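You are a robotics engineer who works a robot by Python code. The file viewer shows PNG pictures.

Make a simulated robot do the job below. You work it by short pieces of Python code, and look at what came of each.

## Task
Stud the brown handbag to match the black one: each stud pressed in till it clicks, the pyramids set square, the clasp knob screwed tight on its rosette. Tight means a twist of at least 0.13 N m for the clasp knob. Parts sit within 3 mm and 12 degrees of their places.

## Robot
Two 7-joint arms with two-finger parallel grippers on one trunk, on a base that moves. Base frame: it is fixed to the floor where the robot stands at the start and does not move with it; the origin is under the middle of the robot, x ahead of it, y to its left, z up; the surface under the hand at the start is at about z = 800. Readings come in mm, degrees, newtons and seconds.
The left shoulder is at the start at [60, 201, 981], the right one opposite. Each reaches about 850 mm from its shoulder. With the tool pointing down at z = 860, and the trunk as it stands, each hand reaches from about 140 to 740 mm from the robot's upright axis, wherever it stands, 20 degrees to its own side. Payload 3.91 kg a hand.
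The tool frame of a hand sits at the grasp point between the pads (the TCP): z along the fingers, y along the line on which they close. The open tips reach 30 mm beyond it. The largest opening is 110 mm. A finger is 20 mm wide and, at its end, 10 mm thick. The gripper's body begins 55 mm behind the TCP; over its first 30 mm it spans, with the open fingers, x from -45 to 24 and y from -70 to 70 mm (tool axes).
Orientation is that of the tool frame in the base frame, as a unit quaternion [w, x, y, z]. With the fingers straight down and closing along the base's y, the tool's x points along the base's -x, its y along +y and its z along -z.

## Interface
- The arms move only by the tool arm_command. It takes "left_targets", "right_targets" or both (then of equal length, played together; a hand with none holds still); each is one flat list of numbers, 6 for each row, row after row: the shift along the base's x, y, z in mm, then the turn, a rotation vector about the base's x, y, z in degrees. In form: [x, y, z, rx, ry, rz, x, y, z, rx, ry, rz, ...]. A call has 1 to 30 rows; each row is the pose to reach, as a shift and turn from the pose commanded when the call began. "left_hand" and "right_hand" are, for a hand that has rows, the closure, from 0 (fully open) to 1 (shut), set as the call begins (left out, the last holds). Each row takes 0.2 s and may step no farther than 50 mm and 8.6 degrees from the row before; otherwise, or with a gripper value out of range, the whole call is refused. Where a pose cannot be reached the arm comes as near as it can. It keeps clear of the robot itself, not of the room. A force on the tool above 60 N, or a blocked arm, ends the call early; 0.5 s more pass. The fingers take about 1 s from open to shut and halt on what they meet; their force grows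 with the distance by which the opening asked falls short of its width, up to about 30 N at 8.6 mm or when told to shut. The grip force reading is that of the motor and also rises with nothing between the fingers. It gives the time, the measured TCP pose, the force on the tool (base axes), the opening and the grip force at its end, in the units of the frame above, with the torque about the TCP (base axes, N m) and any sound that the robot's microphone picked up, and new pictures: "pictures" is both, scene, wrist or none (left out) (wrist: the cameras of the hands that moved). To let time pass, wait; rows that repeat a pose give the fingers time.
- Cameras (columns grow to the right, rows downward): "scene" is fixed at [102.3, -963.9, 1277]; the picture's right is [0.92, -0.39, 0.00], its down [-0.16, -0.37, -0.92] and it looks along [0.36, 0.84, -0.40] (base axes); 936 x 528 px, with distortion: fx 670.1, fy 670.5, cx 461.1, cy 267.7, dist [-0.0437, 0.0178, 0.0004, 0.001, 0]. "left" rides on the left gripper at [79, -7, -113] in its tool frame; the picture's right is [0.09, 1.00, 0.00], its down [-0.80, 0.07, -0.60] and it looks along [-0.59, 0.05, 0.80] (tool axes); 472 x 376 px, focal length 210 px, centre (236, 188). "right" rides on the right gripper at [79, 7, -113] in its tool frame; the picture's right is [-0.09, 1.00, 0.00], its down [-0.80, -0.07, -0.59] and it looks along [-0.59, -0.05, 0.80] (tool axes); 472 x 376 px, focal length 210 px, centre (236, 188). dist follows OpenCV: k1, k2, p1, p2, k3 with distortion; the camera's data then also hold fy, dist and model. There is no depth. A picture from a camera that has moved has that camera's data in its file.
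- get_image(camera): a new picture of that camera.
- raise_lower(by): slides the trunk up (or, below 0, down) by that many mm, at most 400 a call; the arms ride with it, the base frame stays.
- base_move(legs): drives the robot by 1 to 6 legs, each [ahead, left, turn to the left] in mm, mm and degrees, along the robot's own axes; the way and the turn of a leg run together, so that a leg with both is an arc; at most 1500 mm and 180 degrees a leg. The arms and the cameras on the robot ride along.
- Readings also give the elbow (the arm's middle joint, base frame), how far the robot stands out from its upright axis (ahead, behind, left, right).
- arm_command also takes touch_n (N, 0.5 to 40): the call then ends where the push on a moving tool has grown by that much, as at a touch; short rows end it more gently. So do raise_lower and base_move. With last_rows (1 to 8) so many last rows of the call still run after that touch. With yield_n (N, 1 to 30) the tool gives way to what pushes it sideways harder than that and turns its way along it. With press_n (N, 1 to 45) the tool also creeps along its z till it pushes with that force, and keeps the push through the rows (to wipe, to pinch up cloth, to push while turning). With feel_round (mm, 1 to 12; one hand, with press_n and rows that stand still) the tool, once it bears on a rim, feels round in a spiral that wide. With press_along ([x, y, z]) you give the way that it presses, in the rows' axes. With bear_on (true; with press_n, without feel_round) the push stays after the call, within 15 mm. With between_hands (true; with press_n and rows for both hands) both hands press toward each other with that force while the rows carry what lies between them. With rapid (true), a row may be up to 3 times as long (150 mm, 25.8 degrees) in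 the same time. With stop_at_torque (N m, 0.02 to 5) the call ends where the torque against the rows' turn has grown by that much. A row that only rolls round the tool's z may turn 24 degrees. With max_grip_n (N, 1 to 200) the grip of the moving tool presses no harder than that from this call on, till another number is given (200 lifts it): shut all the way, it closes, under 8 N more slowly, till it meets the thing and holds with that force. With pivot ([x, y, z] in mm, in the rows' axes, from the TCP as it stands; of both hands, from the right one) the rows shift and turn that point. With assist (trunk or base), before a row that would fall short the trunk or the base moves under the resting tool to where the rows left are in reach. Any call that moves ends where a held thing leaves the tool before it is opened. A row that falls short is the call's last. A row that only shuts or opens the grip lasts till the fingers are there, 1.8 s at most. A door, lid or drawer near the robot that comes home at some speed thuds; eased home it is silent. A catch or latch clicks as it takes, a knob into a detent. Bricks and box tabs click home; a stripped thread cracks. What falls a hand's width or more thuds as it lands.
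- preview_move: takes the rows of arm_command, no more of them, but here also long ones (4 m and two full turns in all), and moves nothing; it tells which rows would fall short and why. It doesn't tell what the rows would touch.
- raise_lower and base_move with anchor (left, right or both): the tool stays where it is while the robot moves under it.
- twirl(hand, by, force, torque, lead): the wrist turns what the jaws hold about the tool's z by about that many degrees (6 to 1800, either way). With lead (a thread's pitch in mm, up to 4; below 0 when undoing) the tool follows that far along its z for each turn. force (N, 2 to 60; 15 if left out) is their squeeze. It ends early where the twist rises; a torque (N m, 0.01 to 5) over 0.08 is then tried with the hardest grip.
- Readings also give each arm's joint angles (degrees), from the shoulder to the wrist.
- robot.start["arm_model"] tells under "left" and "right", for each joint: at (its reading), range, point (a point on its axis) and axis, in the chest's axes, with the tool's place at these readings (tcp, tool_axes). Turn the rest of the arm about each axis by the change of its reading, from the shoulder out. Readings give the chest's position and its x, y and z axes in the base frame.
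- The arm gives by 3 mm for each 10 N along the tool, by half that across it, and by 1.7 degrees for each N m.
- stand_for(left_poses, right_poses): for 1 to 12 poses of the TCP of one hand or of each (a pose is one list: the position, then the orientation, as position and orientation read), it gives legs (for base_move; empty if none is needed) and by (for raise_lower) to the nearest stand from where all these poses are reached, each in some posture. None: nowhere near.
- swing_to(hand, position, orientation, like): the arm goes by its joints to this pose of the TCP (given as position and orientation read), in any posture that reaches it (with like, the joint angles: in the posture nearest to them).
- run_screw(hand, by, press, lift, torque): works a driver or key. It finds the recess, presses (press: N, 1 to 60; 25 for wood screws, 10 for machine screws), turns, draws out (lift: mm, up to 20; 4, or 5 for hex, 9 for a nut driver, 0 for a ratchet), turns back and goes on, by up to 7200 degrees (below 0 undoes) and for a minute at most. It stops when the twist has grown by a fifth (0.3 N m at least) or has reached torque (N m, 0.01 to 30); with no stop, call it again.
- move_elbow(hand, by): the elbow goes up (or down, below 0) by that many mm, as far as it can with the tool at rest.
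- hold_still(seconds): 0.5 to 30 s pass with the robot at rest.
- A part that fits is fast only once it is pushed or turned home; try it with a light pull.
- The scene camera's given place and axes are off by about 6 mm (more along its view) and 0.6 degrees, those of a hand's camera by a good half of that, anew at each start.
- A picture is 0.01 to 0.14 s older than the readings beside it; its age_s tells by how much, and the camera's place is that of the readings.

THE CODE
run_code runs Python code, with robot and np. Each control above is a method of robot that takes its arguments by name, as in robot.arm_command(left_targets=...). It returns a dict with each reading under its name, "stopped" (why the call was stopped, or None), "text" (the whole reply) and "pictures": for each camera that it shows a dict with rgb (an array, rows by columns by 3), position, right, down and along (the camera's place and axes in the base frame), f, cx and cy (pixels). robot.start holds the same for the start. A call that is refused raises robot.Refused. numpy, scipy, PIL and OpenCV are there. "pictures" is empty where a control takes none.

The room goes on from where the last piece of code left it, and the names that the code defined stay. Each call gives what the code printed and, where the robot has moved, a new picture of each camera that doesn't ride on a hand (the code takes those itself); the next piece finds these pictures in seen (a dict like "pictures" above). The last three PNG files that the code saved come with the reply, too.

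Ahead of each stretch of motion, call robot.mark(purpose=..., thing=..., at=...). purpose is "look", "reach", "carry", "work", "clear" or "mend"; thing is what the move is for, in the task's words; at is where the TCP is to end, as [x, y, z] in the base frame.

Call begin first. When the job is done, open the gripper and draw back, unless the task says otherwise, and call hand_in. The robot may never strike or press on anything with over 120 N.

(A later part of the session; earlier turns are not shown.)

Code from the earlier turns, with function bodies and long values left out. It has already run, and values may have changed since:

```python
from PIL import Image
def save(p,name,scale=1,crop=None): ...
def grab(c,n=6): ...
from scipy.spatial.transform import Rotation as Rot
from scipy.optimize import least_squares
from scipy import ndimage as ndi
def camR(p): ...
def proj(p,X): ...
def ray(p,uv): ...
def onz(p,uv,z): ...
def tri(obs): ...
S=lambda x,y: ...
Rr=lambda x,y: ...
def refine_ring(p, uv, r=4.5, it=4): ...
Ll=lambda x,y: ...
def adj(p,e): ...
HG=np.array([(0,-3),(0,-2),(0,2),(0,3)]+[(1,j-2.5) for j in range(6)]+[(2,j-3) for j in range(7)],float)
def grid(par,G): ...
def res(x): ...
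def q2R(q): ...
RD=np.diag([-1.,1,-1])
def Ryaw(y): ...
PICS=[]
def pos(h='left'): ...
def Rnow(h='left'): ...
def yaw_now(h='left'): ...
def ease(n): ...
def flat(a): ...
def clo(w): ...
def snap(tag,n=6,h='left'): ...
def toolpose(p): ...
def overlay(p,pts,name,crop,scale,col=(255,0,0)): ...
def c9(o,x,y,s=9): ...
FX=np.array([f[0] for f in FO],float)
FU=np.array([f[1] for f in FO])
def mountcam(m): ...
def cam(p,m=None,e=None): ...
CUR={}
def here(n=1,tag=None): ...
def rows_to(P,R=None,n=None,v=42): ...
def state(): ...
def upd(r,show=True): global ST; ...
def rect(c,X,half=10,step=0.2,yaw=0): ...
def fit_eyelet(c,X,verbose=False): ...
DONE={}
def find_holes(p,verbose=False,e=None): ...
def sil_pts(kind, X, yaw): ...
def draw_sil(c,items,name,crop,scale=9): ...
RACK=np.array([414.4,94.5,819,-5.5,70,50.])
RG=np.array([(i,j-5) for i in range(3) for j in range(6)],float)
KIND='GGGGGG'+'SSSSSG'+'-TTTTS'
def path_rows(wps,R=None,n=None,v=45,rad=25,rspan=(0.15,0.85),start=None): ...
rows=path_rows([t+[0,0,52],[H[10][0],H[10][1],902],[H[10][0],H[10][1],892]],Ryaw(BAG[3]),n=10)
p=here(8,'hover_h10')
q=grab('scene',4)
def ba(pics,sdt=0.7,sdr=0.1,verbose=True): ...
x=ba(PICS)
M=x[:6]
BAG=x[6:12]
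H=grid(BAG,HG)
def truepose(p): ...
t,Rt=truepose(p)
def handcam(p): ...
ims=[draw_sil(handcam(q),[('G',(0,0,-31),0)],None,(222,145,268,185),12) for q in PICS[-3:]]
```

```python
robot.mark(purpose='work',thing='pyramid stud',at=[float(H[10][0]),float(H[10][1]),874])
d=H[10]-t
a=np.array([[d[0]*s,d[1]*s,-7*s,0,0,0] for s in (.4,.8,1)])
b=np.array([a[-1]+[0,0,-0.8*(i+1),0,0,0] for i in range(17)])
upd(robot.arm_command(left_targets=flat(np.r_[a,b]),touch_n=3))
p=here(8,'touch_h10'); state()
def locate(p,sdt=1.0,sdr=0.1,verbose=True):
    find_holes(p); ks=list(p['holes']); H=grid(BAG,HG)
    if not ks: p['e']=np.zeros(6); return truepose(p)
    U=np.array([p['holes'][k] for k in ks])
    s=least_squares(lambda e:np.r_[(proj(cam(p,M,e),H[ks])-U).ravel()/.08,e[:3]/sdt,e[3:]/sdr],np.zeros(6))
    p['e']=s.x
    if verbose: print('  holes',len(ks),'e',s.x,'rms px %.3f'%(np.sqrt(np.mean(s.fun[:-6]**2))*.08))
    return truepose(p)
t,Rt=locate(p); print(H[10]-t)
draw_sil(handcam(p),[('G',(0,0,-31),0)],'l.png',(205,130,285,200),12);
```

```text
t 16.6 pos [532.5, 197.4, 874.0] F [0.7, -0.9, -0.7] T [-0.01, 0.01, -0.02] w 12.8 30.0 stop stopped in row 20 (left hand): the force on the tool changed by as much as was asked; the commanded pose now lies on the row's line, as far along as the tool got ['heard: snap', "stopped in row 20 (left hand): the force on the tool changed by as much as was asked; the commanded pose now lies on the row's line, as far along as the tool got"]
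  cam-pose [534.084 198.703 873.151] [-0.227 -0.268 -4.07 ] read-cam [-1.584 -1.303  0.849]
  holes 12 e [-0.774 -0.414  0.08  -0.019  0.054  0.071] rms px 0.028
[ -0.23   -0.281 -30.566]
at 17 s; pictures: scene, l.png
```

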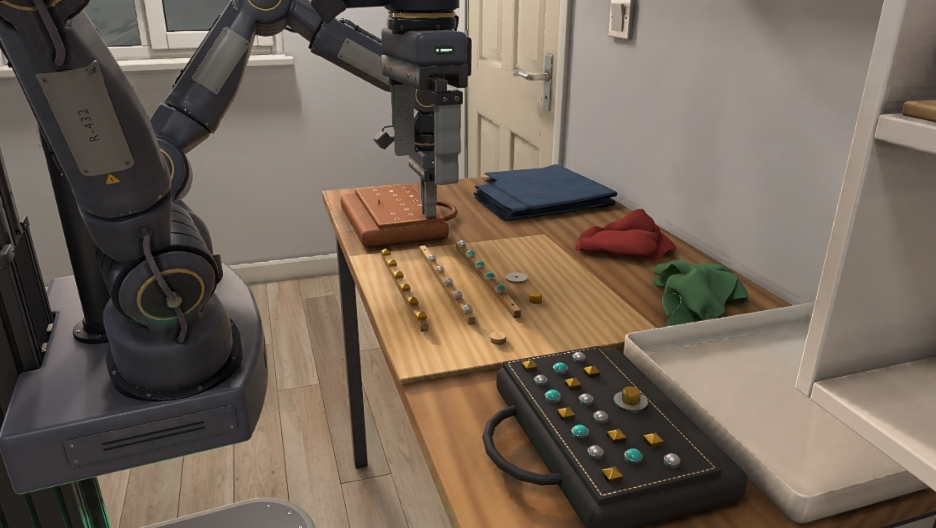

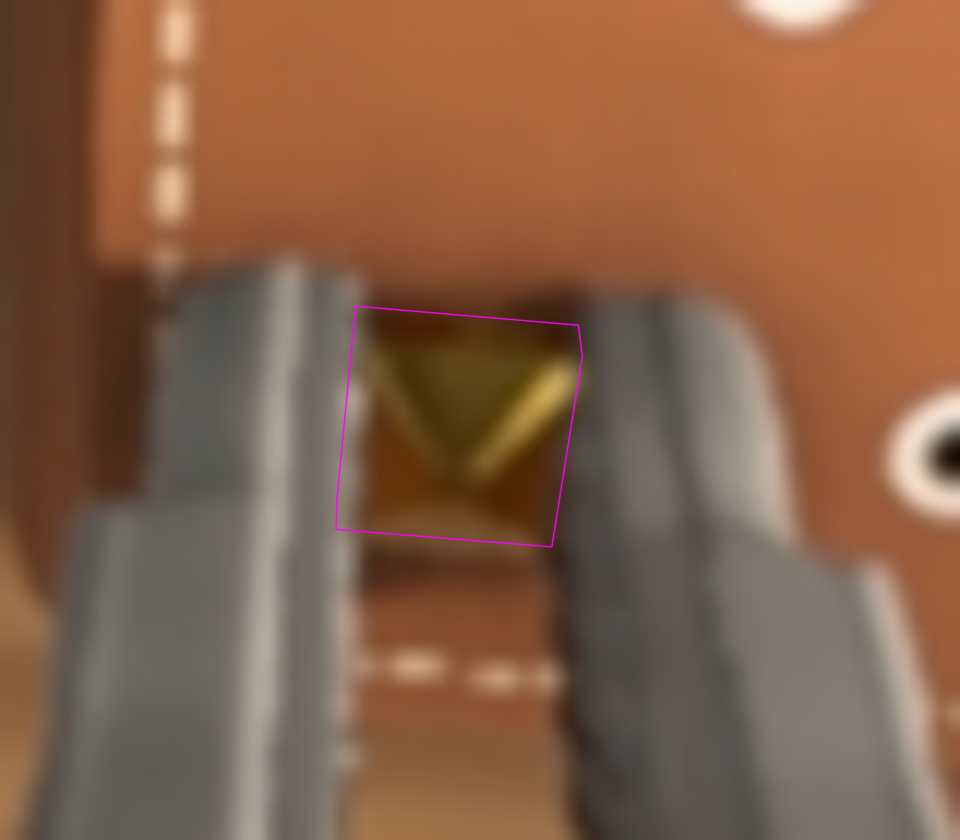

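```python
upd(robot.arm_command(left_targets=flat([[0,0,.5,0,0,0]]+[[0,0,.9,0,0,0]]*4)))
p=here(6,'pull_h10'); state(); t,Rt=locate(p); print(H[10]-t)
```

```text
t 17.6 pos [532.5, 197.4, 874.0] F [0.5, -0.6, -0.8] T [-0.04, 0.02, -0.05] w 12.8 29.8 stop None []
  cam-pose [534.1   198.702 873.162] [-0.23  -0.276 -4.068] read-cam [-1.6   -1.302  0.838]
  holes 12 e [-0.79  -0.411  0.064 -0.016  0.056  0.073] rms px 0.028
[ -0.23   -0.283 -30.561]
at 18 s; pictures: scene
```

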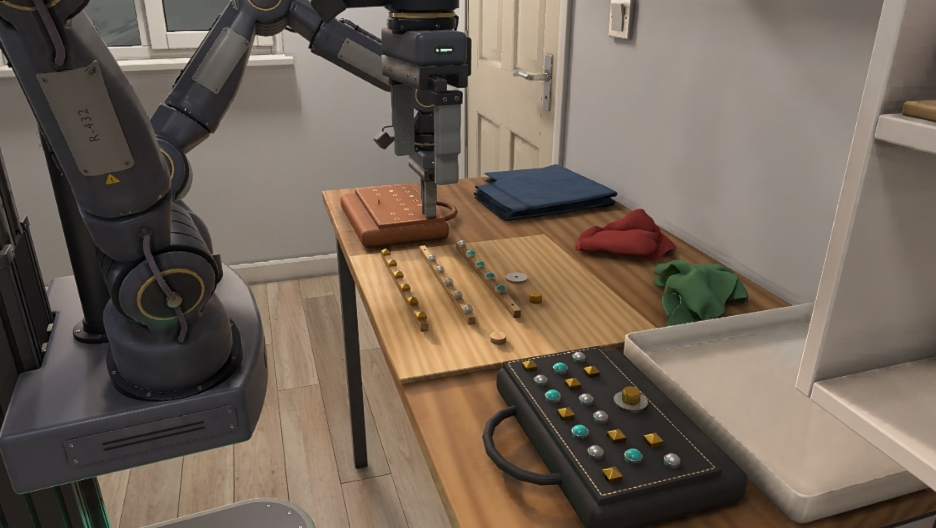

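```python
upd(robot.arm_command(left_targets=flat([[0,0,.4*(i+1),0,0,0] for i in range(5)]+[[0,0,2,0,0,0]]*2),touch_n=2))
p=here(6,'pull2_h10'); state(); t,Rt=locate(p); print(H[10]-t)
draw_sil(handcam(p),[('G',(0,0,-31),0)],'l.png',(205,130,285,200),12);
```

```text
t 18.5 pos [532.8, 197.8, 874.4] F [0.8, 0.7, -1.0] T [-0.01, 0.01, 0.01] w 12.8 29.4 stop stopped in row 2 (left hand): the force on the tool changed by as much as was asked; the commanded pose now lies on the row's line, as far along as the tool got ["stopped in row 2 (left hand): the force on the tool changed by as much as was asked; the commanded pose now lies on the row's line, as far along as the tool got"]
  cam-pose [533.699 198.185 873.226] [-0.091 -0.171 -4.068] read-cam [-0.899 -0.385  1.174]
  holes 12 e [-0.349  0.069 -0.048 -0.092  0.019  0.034] rms px 0.028
[ -0.271  -0.246 -30.514]
at 18 s; pictures: scene, l.png
```

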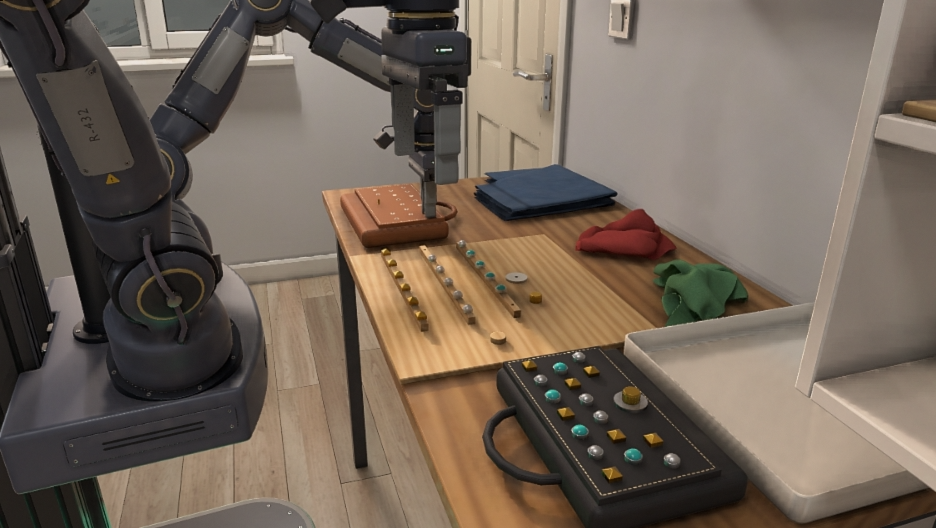

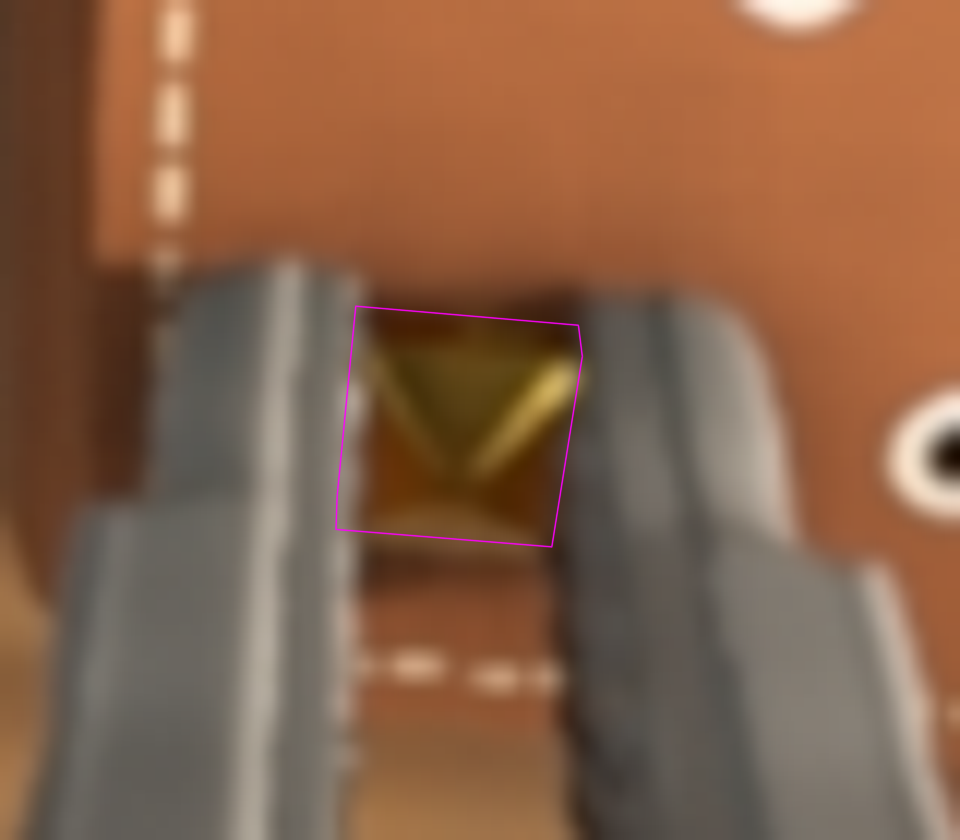

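```python
SH={'G':[7,4,4.5],'S':[7.5,4,4.6],'T':[8,4,4.6]}
TH=np.arange(36)*np.pi/18
def sil_pts(kind,X,yaw):
    r,hb,hd=SH[kind]
    if kind=='G': L=np.array([(a*r,b*r,z) for a in(1,-1) for b in(1,-1) for z in (0,hb)]+[(0,0,hb+hd)])
    else:
        prof=[(r,0),(r,hb)]+[((r-.5)*np.cos(a),hb+hd*np.sin(a)) for a in (.3,.6,.9,1.2,1.5)]
        L=np.concatenate([np.c_[rr*np.cos(TH),rr*np.sin(TH),np.full(36,z)] for rr,z in prof])
    return X+L@Rot.from_euler('z',yaw,degrees=True).as_matrix().T
from scipy.spatial import ConvexHull
def outline(c,kind,X,yaw,n=64):
    uv=proj(c,sil_pts(kind,np.array(X,float),yaw)); h=uv[ConvexHull(uv).vertices]; h=np.r_[h,h[:1]]
    seg=np.diff(h,axis=0); l=np.linalg.norm(seg,axis=1); s=np.r_[0,np.cumsum(l)]
    ss=(np.arange(n)+.5)/n*s[-1]; i=np.searchsorted(s,ss)-1
    P=h[i]+seg[i]*((ss-s[i])/l[i])[:,None]; N=np.c_[seg[i,1],-seg[i,0]]/l[i][:,None]
    return P,N
def feat(p):
    if 'feat' not in p:
        im=p['rgb'].astype(np.float32)+12; lg=np.log(im)
        f=np.dstack([lg.mean(2)*.5,(lg[:,:,2]-lg[:,:,0]),(lg[:,:,1]-lg[:,:,0])*1.5])
        p['feat']=[ndi.spline_filter(f[:,:,k]) for k in range(3)]
    return p['feat']
def samp(F,P): return np.stack([ndi.map_coordinates(f,[P[...,1],P[...,0]],prefilter=False,mode='nearest') for f in F],-1)
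def score(F,P,N): 
    d=samp(F,P+.7*N)-samp(F,P-.7*N)
    return np.sqrt(np.linalg.norm(d,axis=-1)+.02).mean(-1)
def fit_stud(p,c,kind,X,yaw,rng=3.,sel=None):
    X=np.array(X,float); F=feat(p)
    for R_,st in ((rng,.3),(.4,.05)):
        P,N=outline(c,kind,X,yaw)
        if sel is not None: k=sel(N); P,N=P[k],N[k]
        J=np.c_[proj(c,X+[1,0,0])[0]-proj(c,X)[0],proj(c,X+[0,1,0])[0]-proj(c,X)[0]]
        g=np.arange(-R_,R_+st/2,st); D=np.stack(np.meshgrid(g,g,indexing='ij'),-1).reshape(-1,2)
        sc_=score(F,P[None]+(D@J.T)[:,None],N[None]); X[:2]+=D[sc_.argmax()]
    return X,sc_.max()
K=grid(RACK,RG)
for q in [PICS[1],PICS[2],PICS[3],PICS[5]]:
    c=cam(q,M,q['e']); print(q['tag'])
    for i,k in enumerate(KIND):
        uv=proj(c,K[i])[0]
        if k=='-' or not(16<uv[0]<450 and 14<uv[1]<205): continue
        X,s=fit_stud(q,c,k,K[i],-5.5); print('  ',i,k,(X-K[i])[:2],round(s,2))
```

```text
way1
   2 G [-0.85 -0.5 ] 0.58
   3 G [-0.65 -0.25] 0.56
   4 G [-0.35 -0.15] 0.55
   5 G [-0.6   0.15] 0.52
   7 S [-1.1  -0.55] 0.45
   8 S [-1.35 -0.8 ] 0.45
   9 S [-1.35 -1.05] 0.5
   10 S [-1.1 -0.8] 0.49
   11 G [-0.6 -0.3] 0.53
   13 T [-1.45 -0.5 ] 0.74
   14 T [-1.2 -0.4] 0.74
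   15 T [-0.75 -0.5 ] 0.75
   16 T [-0.95 -0.15] 0.79
   17 S [-1.2  -0.75] 0.5
hover_b5
   3 G [-0.3 -0.8] 0.58
   4 G [-0.15 -0.45] 0.57
   5 G [-0.35 -0.2 ] 0.53
   8 S [-0.3 -1.8] 0.46
   9 S [-0.05 -1.75] 0.48
   10 S [-0.3 -1.1] 0.48
   11 G [-0.45 -0.8 ] 0.54
   13 T [-1.3 -0.6] 0.67
   14 T [-1.25 -0.7 ] 0.68
touch_b5
   3 G [-0.35 -1.15] 0.59
   4 G [-0.15 -0.85] 0.58
   5 G [-0.35 -0.35] 0.53
   8 S [-0.1 -2.2] 0.45
   9 S [-0.05 -1.75] 0.45
   10 S [ 0.1  -1.25] 0.49
   11 G [-0.6 -0.7] 0.54
hover_h10
   10 S [-0.85 -1.7 ] 0.44
   11 G [-2.4  2.9] 0.27
   16 T [-1.4  -0.85] 0.71
   17 S [-0.3  -2.05] 0.51
at 18 s; pictures: none, as the robot has not moved
```

```python
from scipy.optimize import minimize
obs=[]
for q in [PICS[1],PICS[2],PICS[3],PICS[5]]:
    c=cam(q,M,q['e'])
    for i,k in enumerate(KIND):
        uv=proj(c,K[i])[0]
        if k=='-' or not(16<uv[0]<450 and 14<uv[1]<205) or (q is PICS[5] and i==11): continue
        obs.append((q,c,i,k))
def tot(z):
    SH['G']=list(z[4:7]);SH['S']=list(z[7:10]);SH['T']=list(z[10:13])
    Kk=grid(np.r_[z[:4],70,50],RG)
    s=0
    for q,c,i,k in obs:
        P,N=outline(c,k,Kk[i],z[3],48); s+=score(feat(q),P,N)
    return -s/len(obs)+2e-3*((z[6]-4.5)**2+(z[5]-4)**2+(z[8]-4)**2+(z[11]-4)**2)
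z0=np.r_[414,94.2,819.7,-5.5,7,4,4.5,7.5,4,4.6,8,4,4.6]
s=minimize(tot,z0,method='Powell',options=dict(maxfev=900,xtol=.02,ftol=1e-4)); print(s.x,s.fun,tot(z0)); tot(s.x)
RACK=np.r_[s.x[:4],70,50]; K=grid(RACK,RG)
items=[(k,X,RACK[3]) for k,X in zip(KIND,K) if k!='-']
draw_sil(cam(PICS[2],M,PICS[2]['e']),items,'r.png',(0,0,300,250),5);
draw_sil(cam(PICS[5],M,PICS[5]['e']),items,'l.png',(0,40,160,200),8);
```

```text
[414.139  94.25  820.056  -5.672   6.643   3.454   4.5     7.715   3.913   4.46    5.965   4.441   3.615] -0.572331821832078 -0.5348976444830722
at 18 s; pictures: r.png, l.png
```

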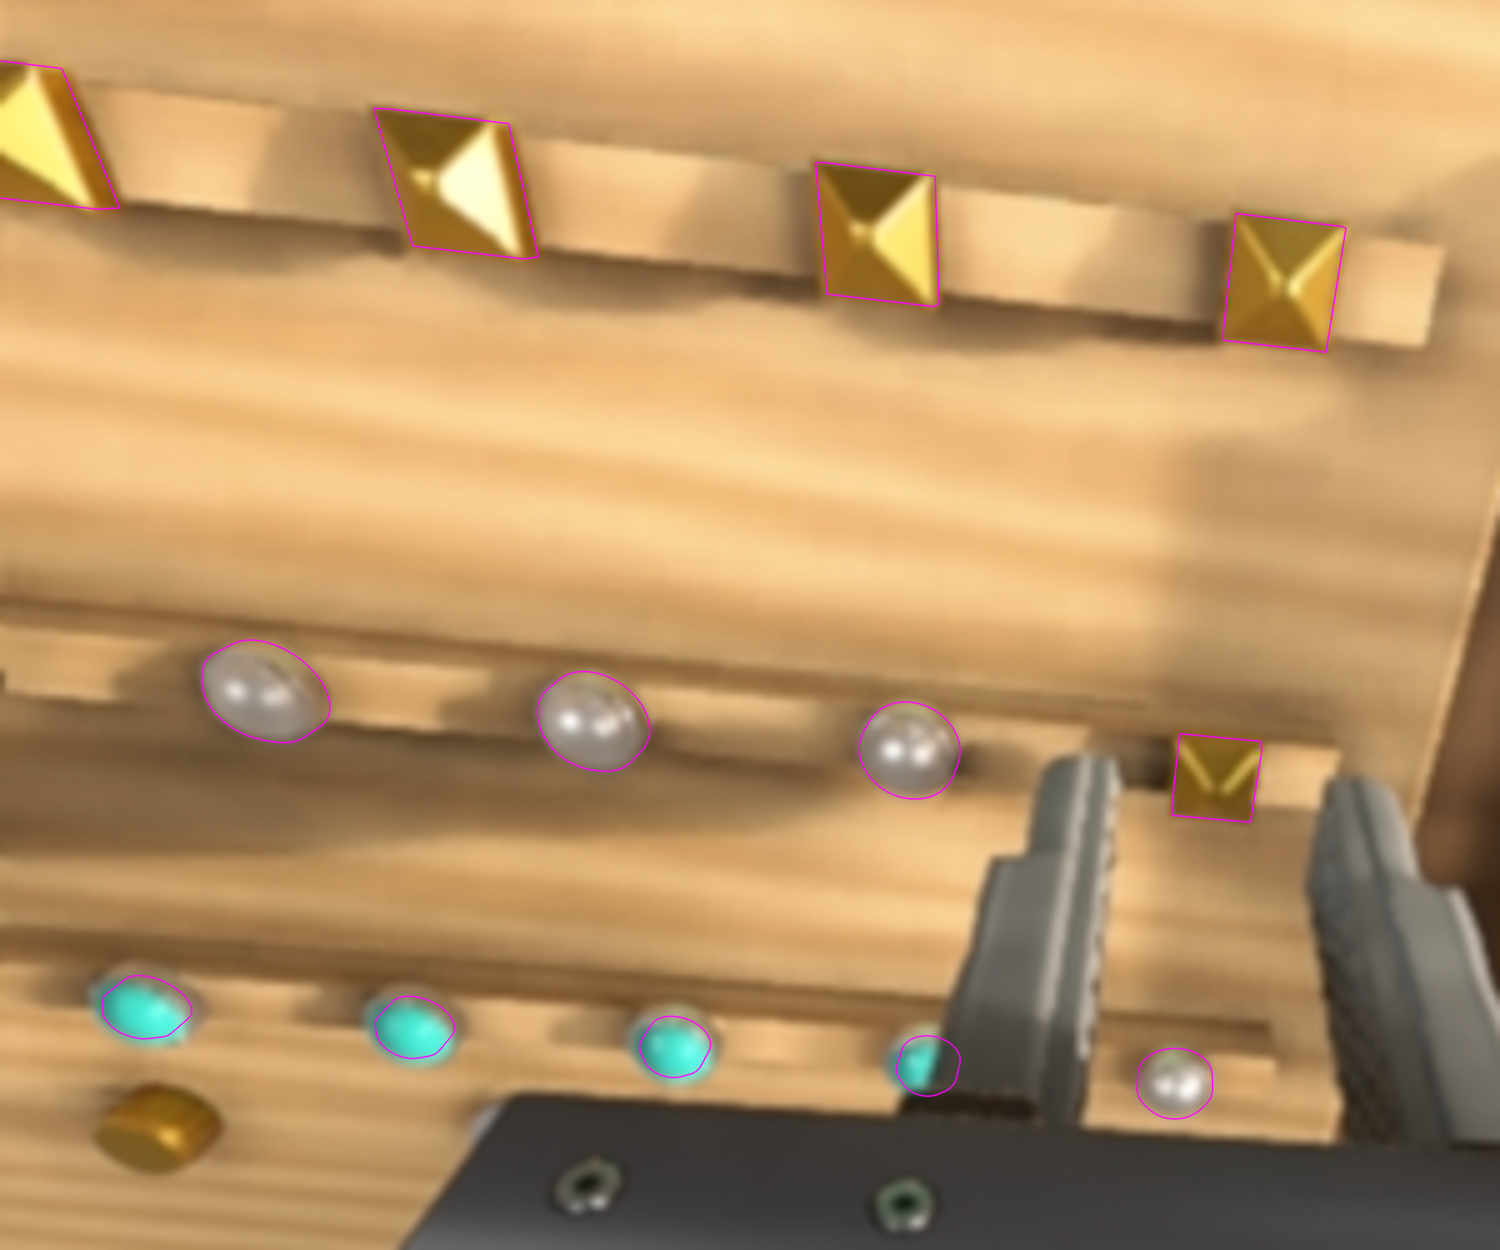

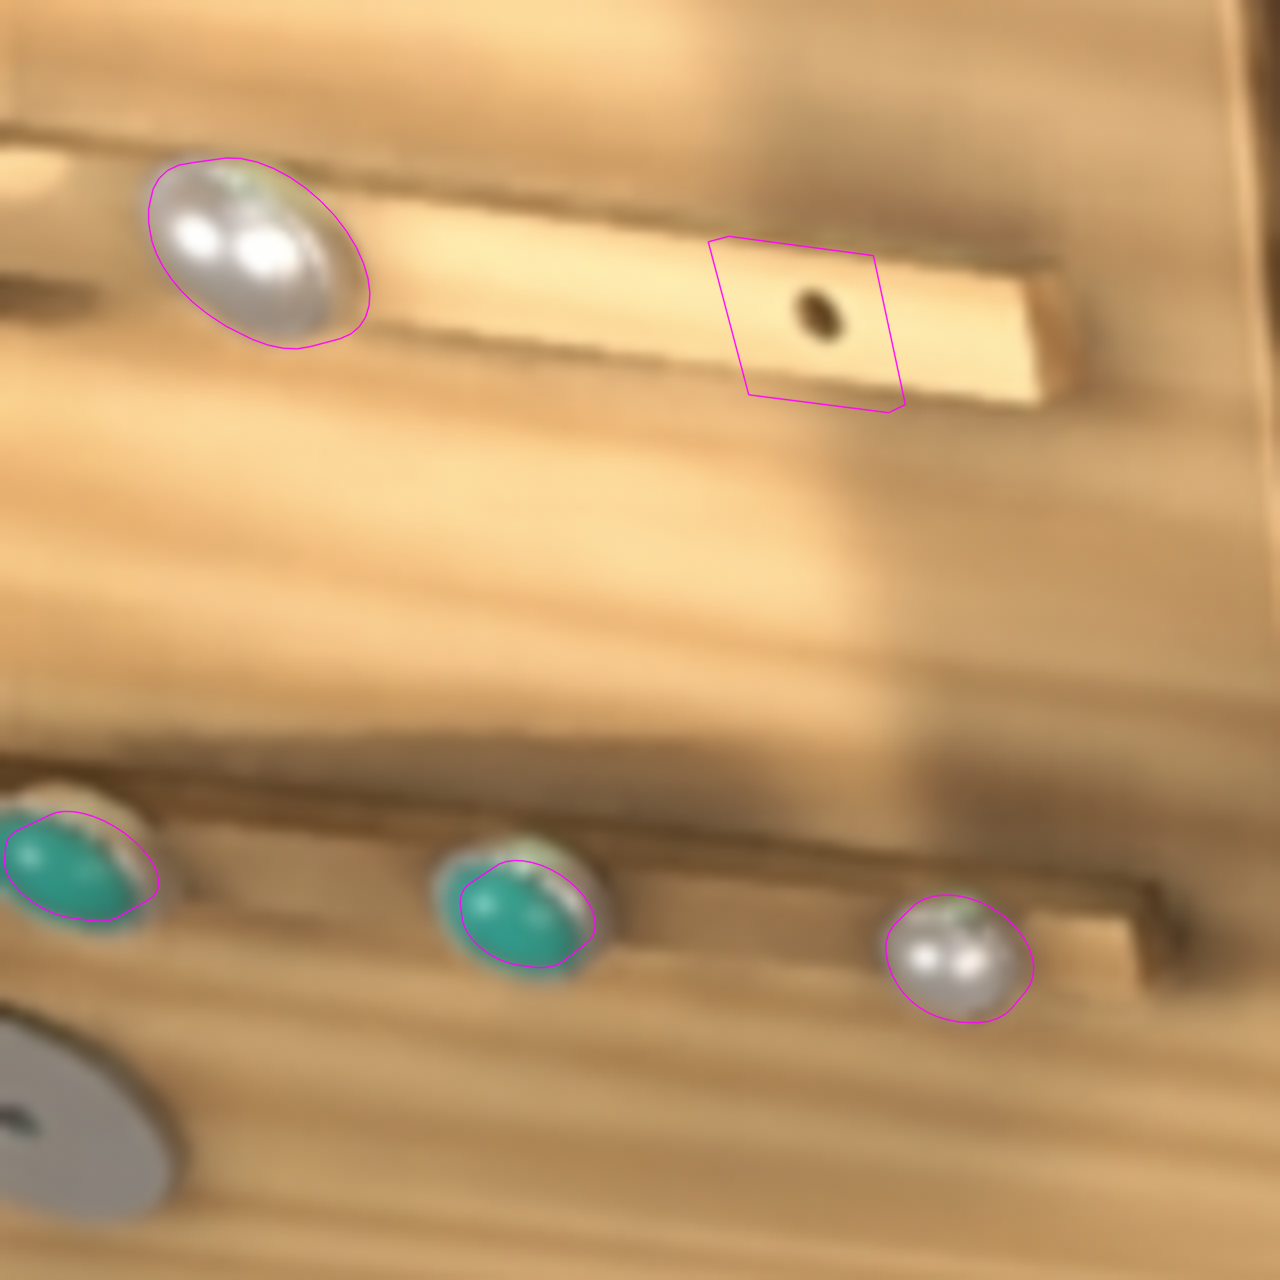

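```python
SH={'G':[6.8,3.6,4.5],'S':[7.6,4,4.5],'T':[8.1,4,4.6]}
RACK[2]=819.7; K=grid(RACK,RG)
HK='SGGS'+'TGSSGT'+'GSTGTSG'
NAME={'G':'pyramid stud','S':'silver dome stud','T':'turquoise stud'}
DONE[10]=11; USED={11}
def fl(v): return [float(a) for a in v]
def release(kind,w=None):
    w={'G':22,'S':23,'T':24}[kind] if w is None else w
    robot.mark(purpose='clear',thing=NAME.get(kind,kind),at=fl(CUR['t']))
    upd(robot.arm_command(left_targets=[0.]*6,left_hand=clo(w)),show=False)
def to_stud(i,w=None):
    k=KIND[i]; X=K[i]
    robot.mark(purpose='reach',thing=NAME[k],at=fl([X[0],X[1],850]))
    here(); t=CUR['t']
    rows=path_rows([[t[0],t[1],902],[X[0],X[1],894],[X[0],X[1],864]],Ryaw(RACK[3]),rad=[14,22])
    upd(robot.arm_command(left_targets=flat(rows)))
    p=here(6,'hover_s%d'%i); p['done']=dict(DONE)
    c=cam(p); Y,s=fit_stud(p,c,k,X,RACK[3]); 
    print('  stud',i,k,'seen-grid',(Y-X)[:2],'score %.2f'%s,'hand->stud',Y-CUR['t'])
    return p,Y
release('G',23)
p,Y=to_stud(17)
draw_sil(cam(p),[('S',Y,0)],'l.png',(205,120,285,190),12);
```

```text
t 20.8 pos [552.0, 79.1, 864.1] F [-0.6, -0.2, -0.5] T [-0.01, 0.0, 0.01] w 22.6 0.2 stop None []
  stud 17 S seen-grid [-1.2  -1.65] score 0.45 hand->stud [ -0.297  -0.155 -43.72 ]
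at 21 s; pictures: scene, l.png
```

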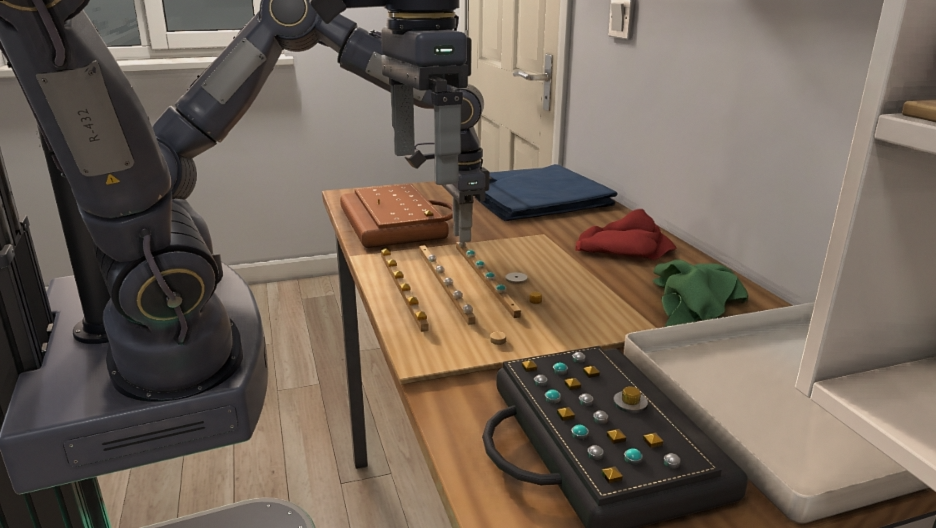

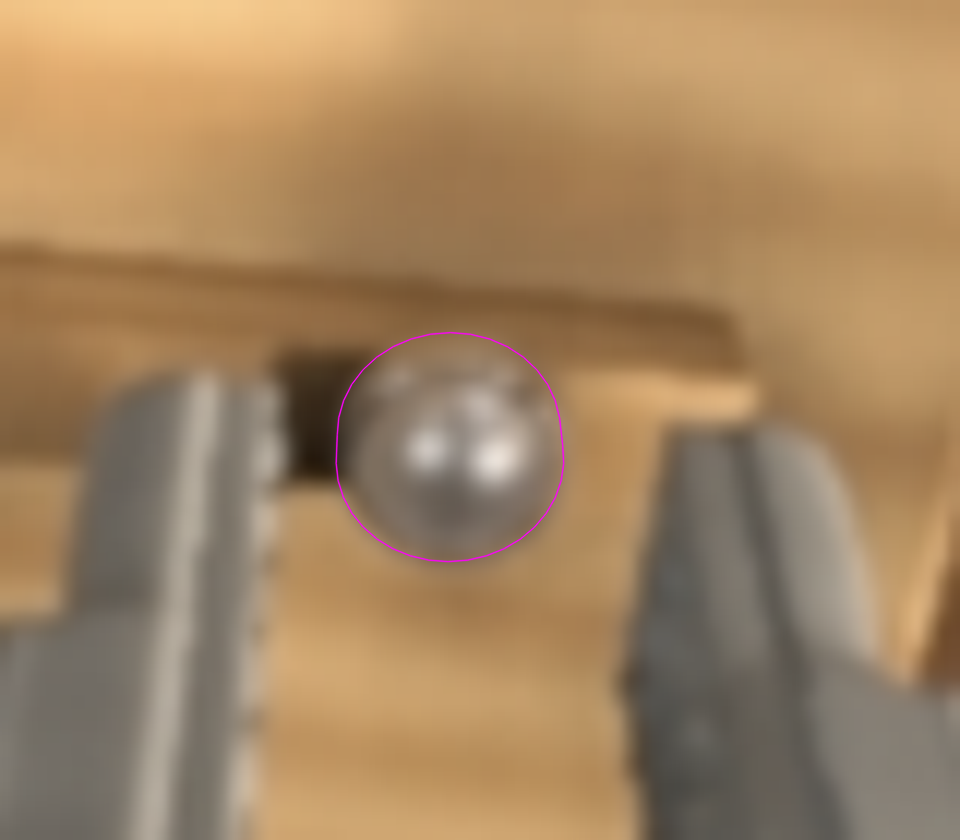

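```python
t,Rt=locate(p); print(K[17]-t)
SH['S']=[7.1,4,4.3]
c=cam(p,M,p['e'])
for i,k in enumerate(KIND):
    uv=proj(c,K[i])[0]
    if k=='-' or i in USED or not(16<uv[0]<450 and 14<uv[1]<205): continue
    X,s=fit_stud(p,c,k,K[i],RACK[3]); print('  ',i,k,(X-K[i])[:2],round(s,2))
items=[(k,X,RACK[3]) for i,(k,X) in enumerate(zip(KIND,K)) if k!='-' and i not in USED]
draw_sil(c,items,'l.png',(80,20,300,190),7);
save(p,'r.png',3)
```

```text
[  0.903   1.495 -43.72 ]
   9 S [-0.6 -2.3] 0.52
   10 S [-0.8  -1.85] 0.5
   14 T [-0.55  0.  ] 0.64
   15 T [-0.4  -2.45] 0.66
   16 T [-1.75 -1.4 ] 0.68
   17 S [-1.3 -1.9] 0.46
at 21 s; pictures: l.png, r.png
```

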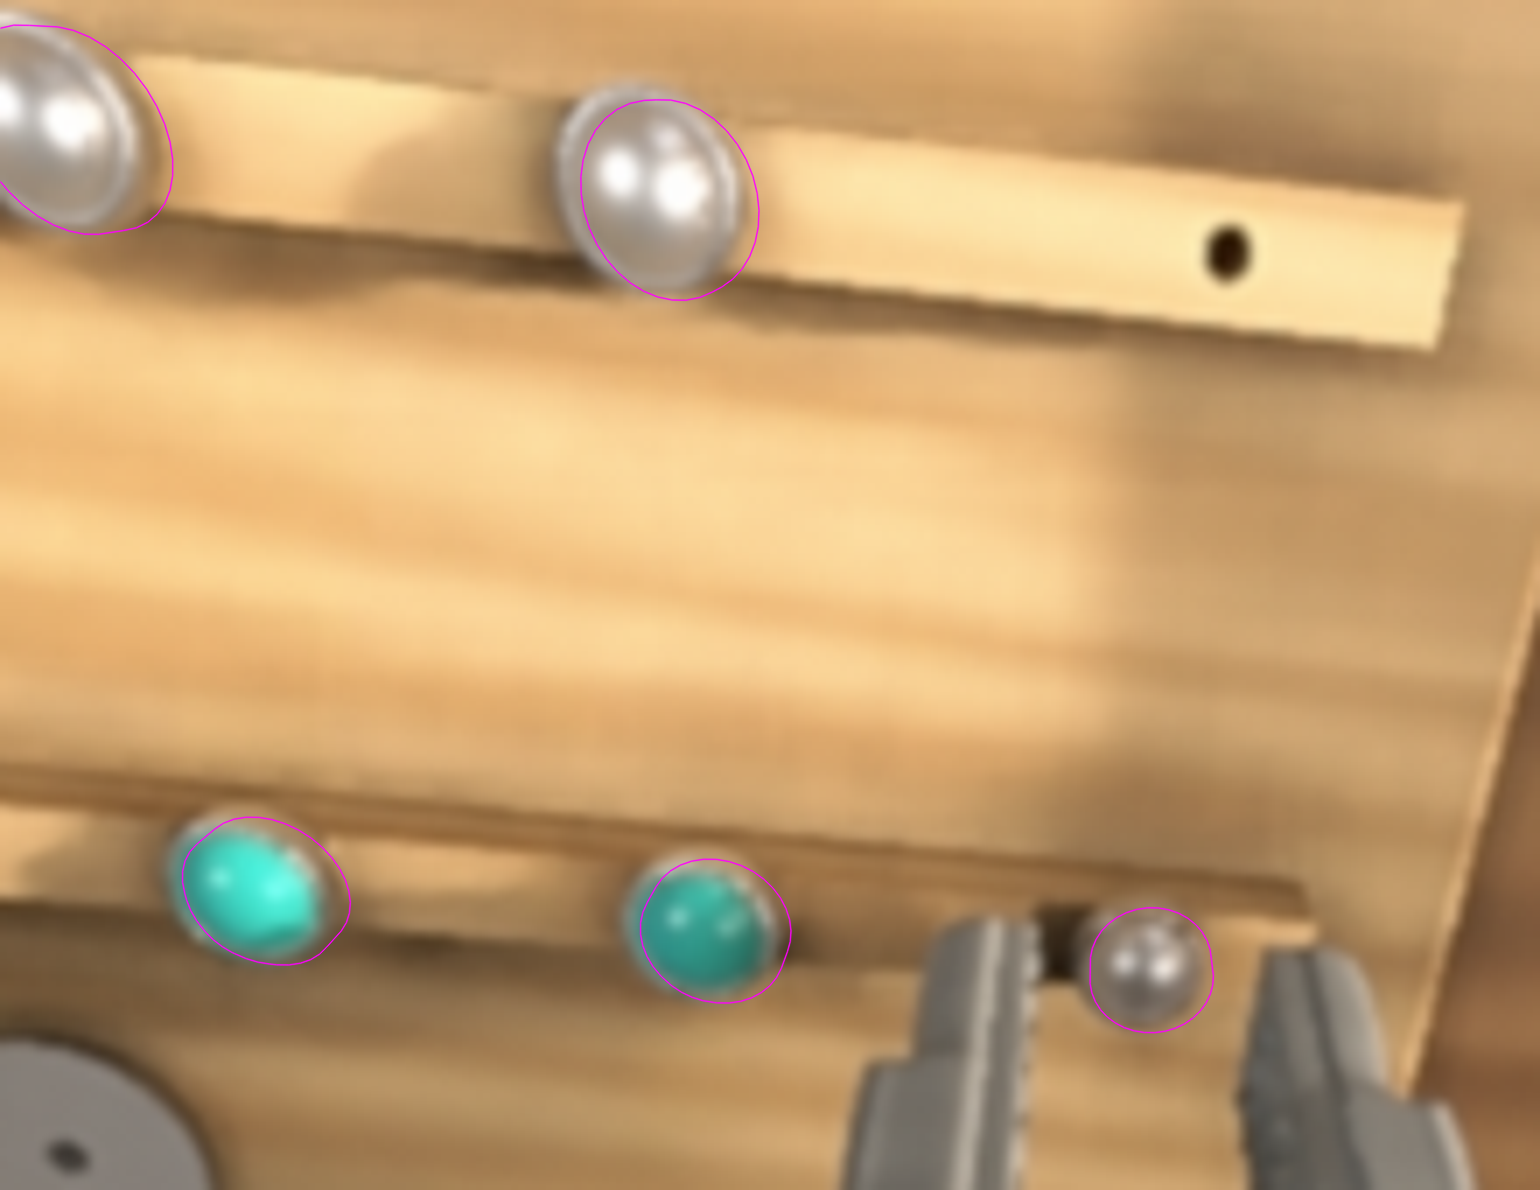

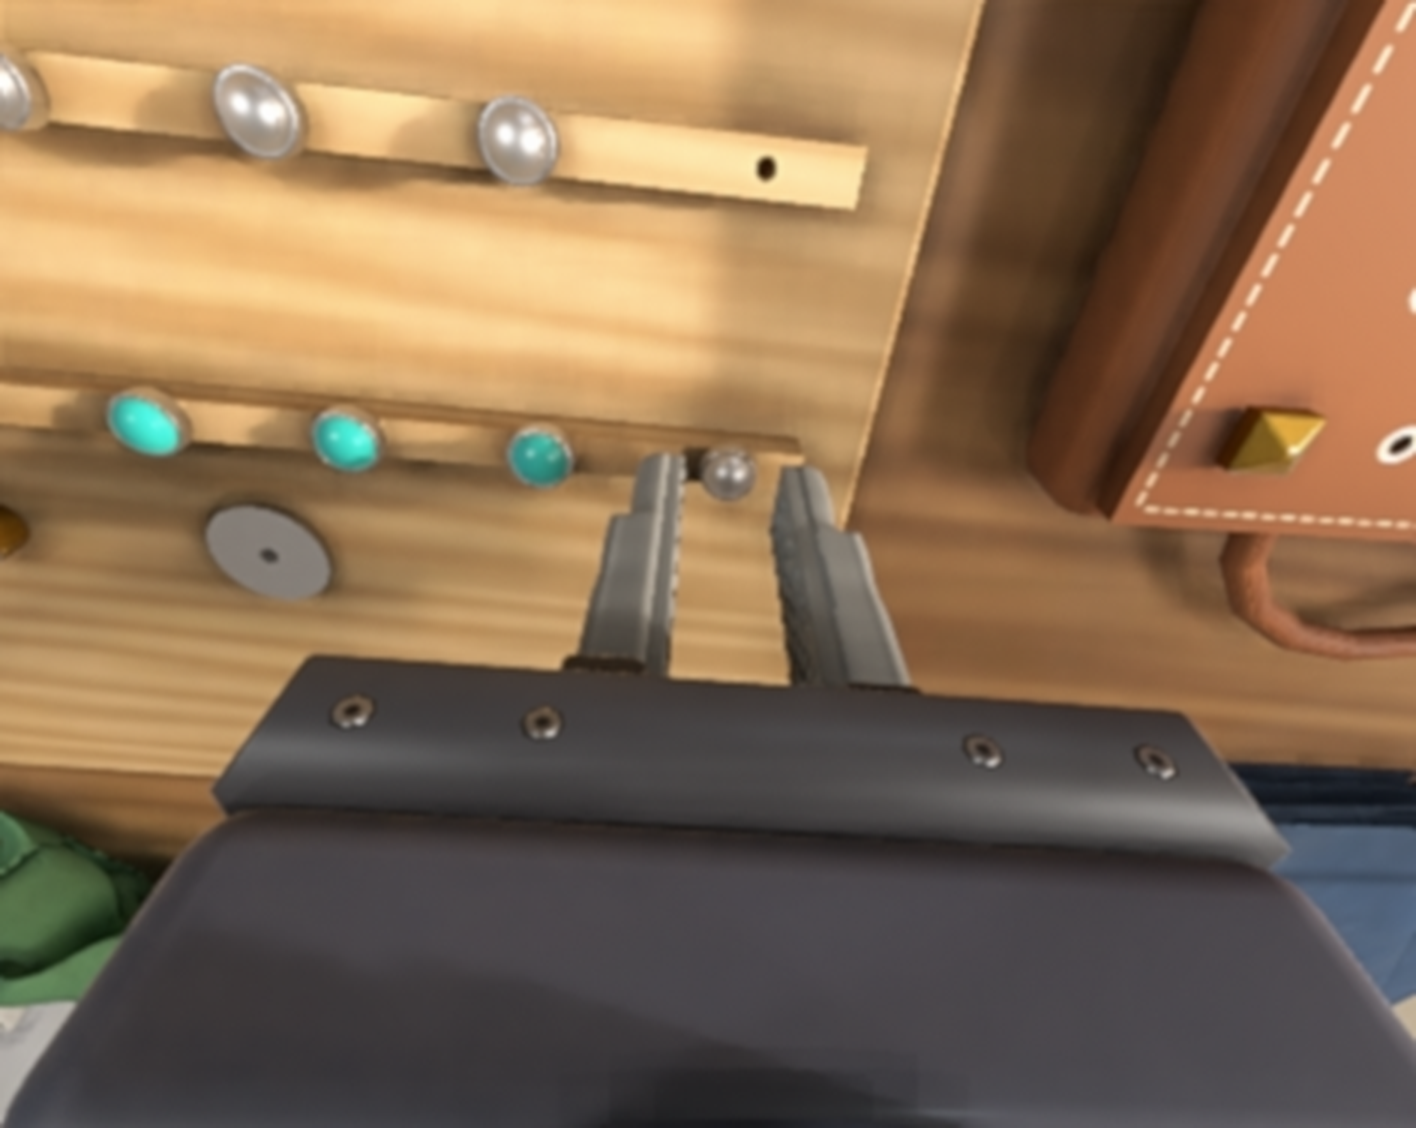

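```python
SH['S']=[7.5,4,4.3]
def fit_dark(c,X,rng=3.5):
    X=np.array(X,float); uv=proj(c,X)[0]
    if not(10<uv[0]<462 and 10<uv[1]<210): return None
    im,A,B=rect(c,X,rng+3.5,0.15); g=im.mean(2)
    gs=ndi.gaussian_filter(g,5); gs[np.hypot(A,B)>rng]=999; i,j=np.unravel_index(gs.argmin(),gs.shape); a,b=A[i,j],B[i,j]
    for it in range(3):
        d=np.hypot(A-a,B-b); ring=g[(d>2.9)&(d<3.6)]; bg=np.median(ring)
        w=np.clip(bg*.85-g,0,None)*(d<2.9)
        if w.sum()<=0: return None
        a,b=(w*A).sum()/w.sum(),(w*B).sum()/w.sum()
    if g[d<.6].mean()>.55*bg or ring.std()>.15*bg: return None
    return X+[a,b,0]
def rack_offset(p,i):
    c=cam(p); offs=[];ws=[];txt=[]
    for j,k in enumerate(KIND):
        dist=np.linalg.norm(K[j]-K[i])
        if dist>115: continue
        if k=='-' or j in USED:
            Y=fit_dark(c,K[j]); w=1/(.25**2+(dist*.004)**2)
        else:
            uv=proj(c,K[j])[0]
            if not(16<uv[0]<450 and 14<uv[1]<200): continue
            Y,s=fit_stud(p,c,k,K[j],RACK[3]); w=1/(({'G':.3,'S':.6,'T':.6}[k])**2+(dist*.008)**2)
        if Y is None: continue
        offs.append((Y-K[j])[:2]); ws.append(w); txt.append('%d%s(%.1f,%.1f)'%(j,'o' if (k=='-' or j in USED) else k,*offs[-1]))
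    offs=np.array(offs);ws=np.array(ws); o=ws@offs/ws.sum()
    for it in range(3):
        w2=ws/(1+(np.linalg.norm(offs-o,axis=1)/.7)**2); o=w2@offs/w2.sum()
    print('  rack',' '.join(txt),'->',o)
    return o
ZG=850.2
def grasp(i,p):
    o=rack_offset(p,i); tgt=np.r_[K[i][:2]+o,ZG]; d=tgt-CUR['t']; print('  move',d)
    assert np.linalg.norm(d[:2])<4
    rows=[[d[0]*s,d[1]*s,d[2]*u,0,0,0] for s,u in ((.5,.25),(1,.55),(1,.78),(1,.92),(1,1))]
    upd(robot.arm_command(left_targets=flat(rows),touch_n=3))
    here(); print('  at z %.2f'%CUR['t'][2])
    assert CUR['t'][2]<851.6,'too high'
    upd(robot.arm_command(left_targets=[0.]*6,left_hand=1.0))
    p=here(6,'grip_s%d'%i); p['done']=dict(DONE); p['kind']=KIND[i]; p['i']=i
    return p
pg=grasp(17,p); o=rack_offset(pg,17); print('stud - hand',np.r_[K[17][:2]+o,K[17][2]]-CUR['t'])
draw_sil(handcam(pg),[('S',(0,0,-30.5),0)],'l.png',(205,130,285,200),12);
```

```text
rack 10S(-0.7,-1.9) 11o(-1.0,-1.5) 15T(-0.4,-2.4) 16T(-1.8,-1.4) 17S(-1.2,-1.7) -> [-1.052 -1.612]
  move [ -0.149  -0.117 -13.22 ]
t 22.0 pos [552.7, 80.7, 851.8] F [0.4, -0.8, 0.3] T [0.02, -0.01, 0.0] w 22.6 0.1 stop None []
  at z 850.20
t 22.8 pos [552.7, 80.7, 852.0] F [0.3, -0.1, 0.4] T [0.0, 0.02, 0.01] w 13.7 31.2 stop None []
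  rack 10S(-0.9,-0.3) 11o(-1.2,0.1) 15T(-0.9,-1.2) 16T(-2.0,0.1) 17S(-1.6,1.2) -> [-1.27   0.133]
stud - hand [ -0.457  -0.197 -30.713]
at 23 s; pictures: scene, l.png
```

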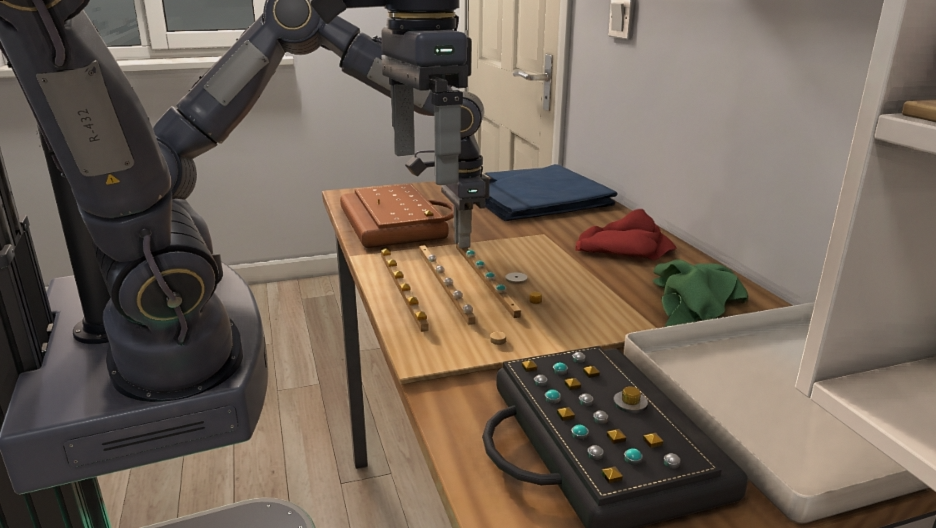

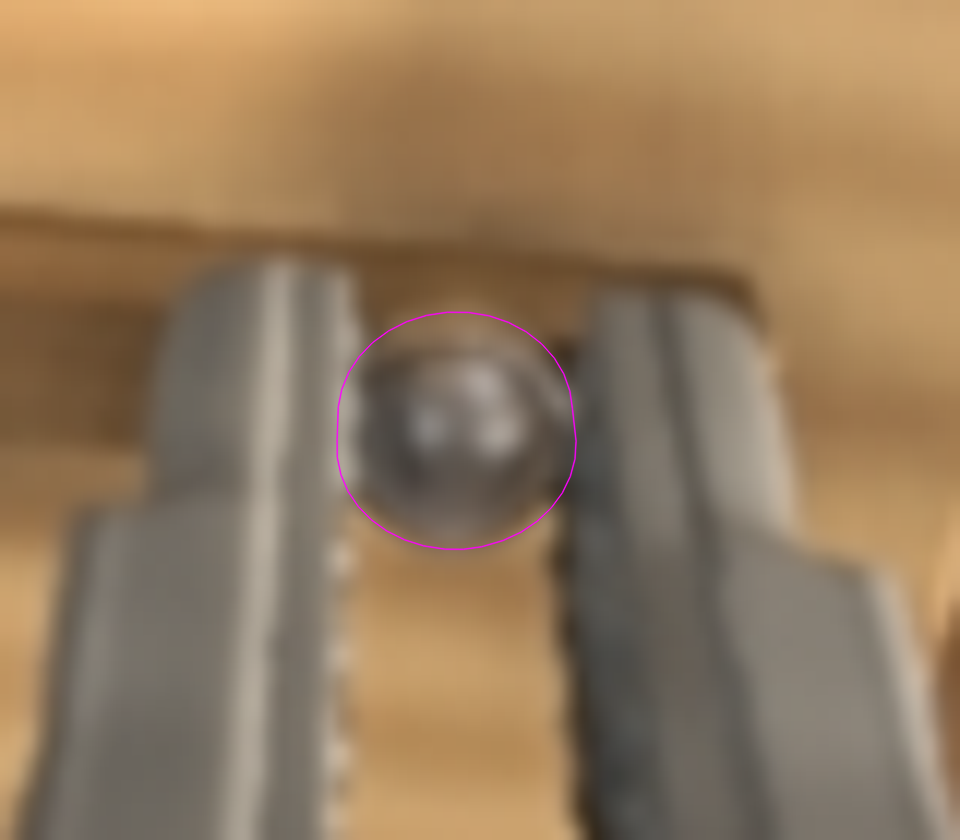

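```python
def to_hole(k,off,gap=19):
    X=grid(BAG,HG)[k]; kind=HK[k]; R=Ryaw(BAG[3])
    o=Rot.from_euler('z',BAG[3],degrees=True).as_matrix()@np.r_[off,0]
    robot.mark(purpose='carry',thing=NAME[kind],at=fl([X[0],X[1],X[2]+30.5]))
    t=CUR['t']; zh=X[2]+30.5+gap
    rows=path_rows([[t[0],t[1],903],[X[0]-o[0],X[1]-o[1],max(904,zh+6)],[X[0]-o[0],X[1]-o[1],zh]],R,rad=[24,10])
    upd(robot.arm_command(left_targets=flat(rows)))
    p=here(6,'hover_h%d'%k); p['done']=dict(DONE); p['kind']=kind
    t,Rt=locate(p)
    d=X-(t+Rt@RD@np.r_[off,-30.5]); print('  hole - stud',d,'yaw err %.2f'%(np.degrees(Rot.from_matrix(Rt@R.T).as_rotvec()[2])))
    return p,d
def insert(k,d):
    X=grid(BAG,HG)[k]; kind=HK[k]
    assert np.linalg.norm(d[:2])<4
    robot.mark(purpose='work',thing=NAME[kind],at=fl([X[0],X[1],X[2]+30.5]))
    gap=-d[2]; n=int(np.ceil((gap-9)/3.6))
    a=[[d[0]*min(1,1.6*s),d[1]*min(1,1.6*s),-(gap-9)*s,0,0,0] for s in np.arange(1,n+1)/n]
    b=[[d[0],d[1],-(gap-g),0,0,0] for g in (7,5.3,3.8,2.5,1.4,.4,-.6,-1.6,-2.6,-3.6)]
    r=upd(robot.arm_command(left_targets=flat(a+b),touch_n=5))
    p=here(6,'seat_h%d'%k); p['done']=dict(DONE); p['done'][k]=-1; p['kind']=kind
    t,Rt=locate(p); print('  hole - tcp',X-t)
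    return p,'snap' in r['text'] or 'click' in r['text']
off=np.array([-.45,.1])
p,d=to_hole(11,off)
draw_sil(handcam(p),[('S',(off[0],off[1],-30.5),0)],'l.png',(205,130,285,200),12);
```

```text
t 24.8 pos [535.9, 231.0, 893.0] F [-0.6, -0.3, 0.9] T [0.03, 0.01, 0.02] w 13.3 30.1 stop None []
  holes 15 e [-0.619 -0.372  0.075 -0.027  0.005  0.044] rms px 0.036
  hole - stud [ -0.063   0.273 -19.013] yaw err -0.17
at 25 s; pictures: scene, l.png
```

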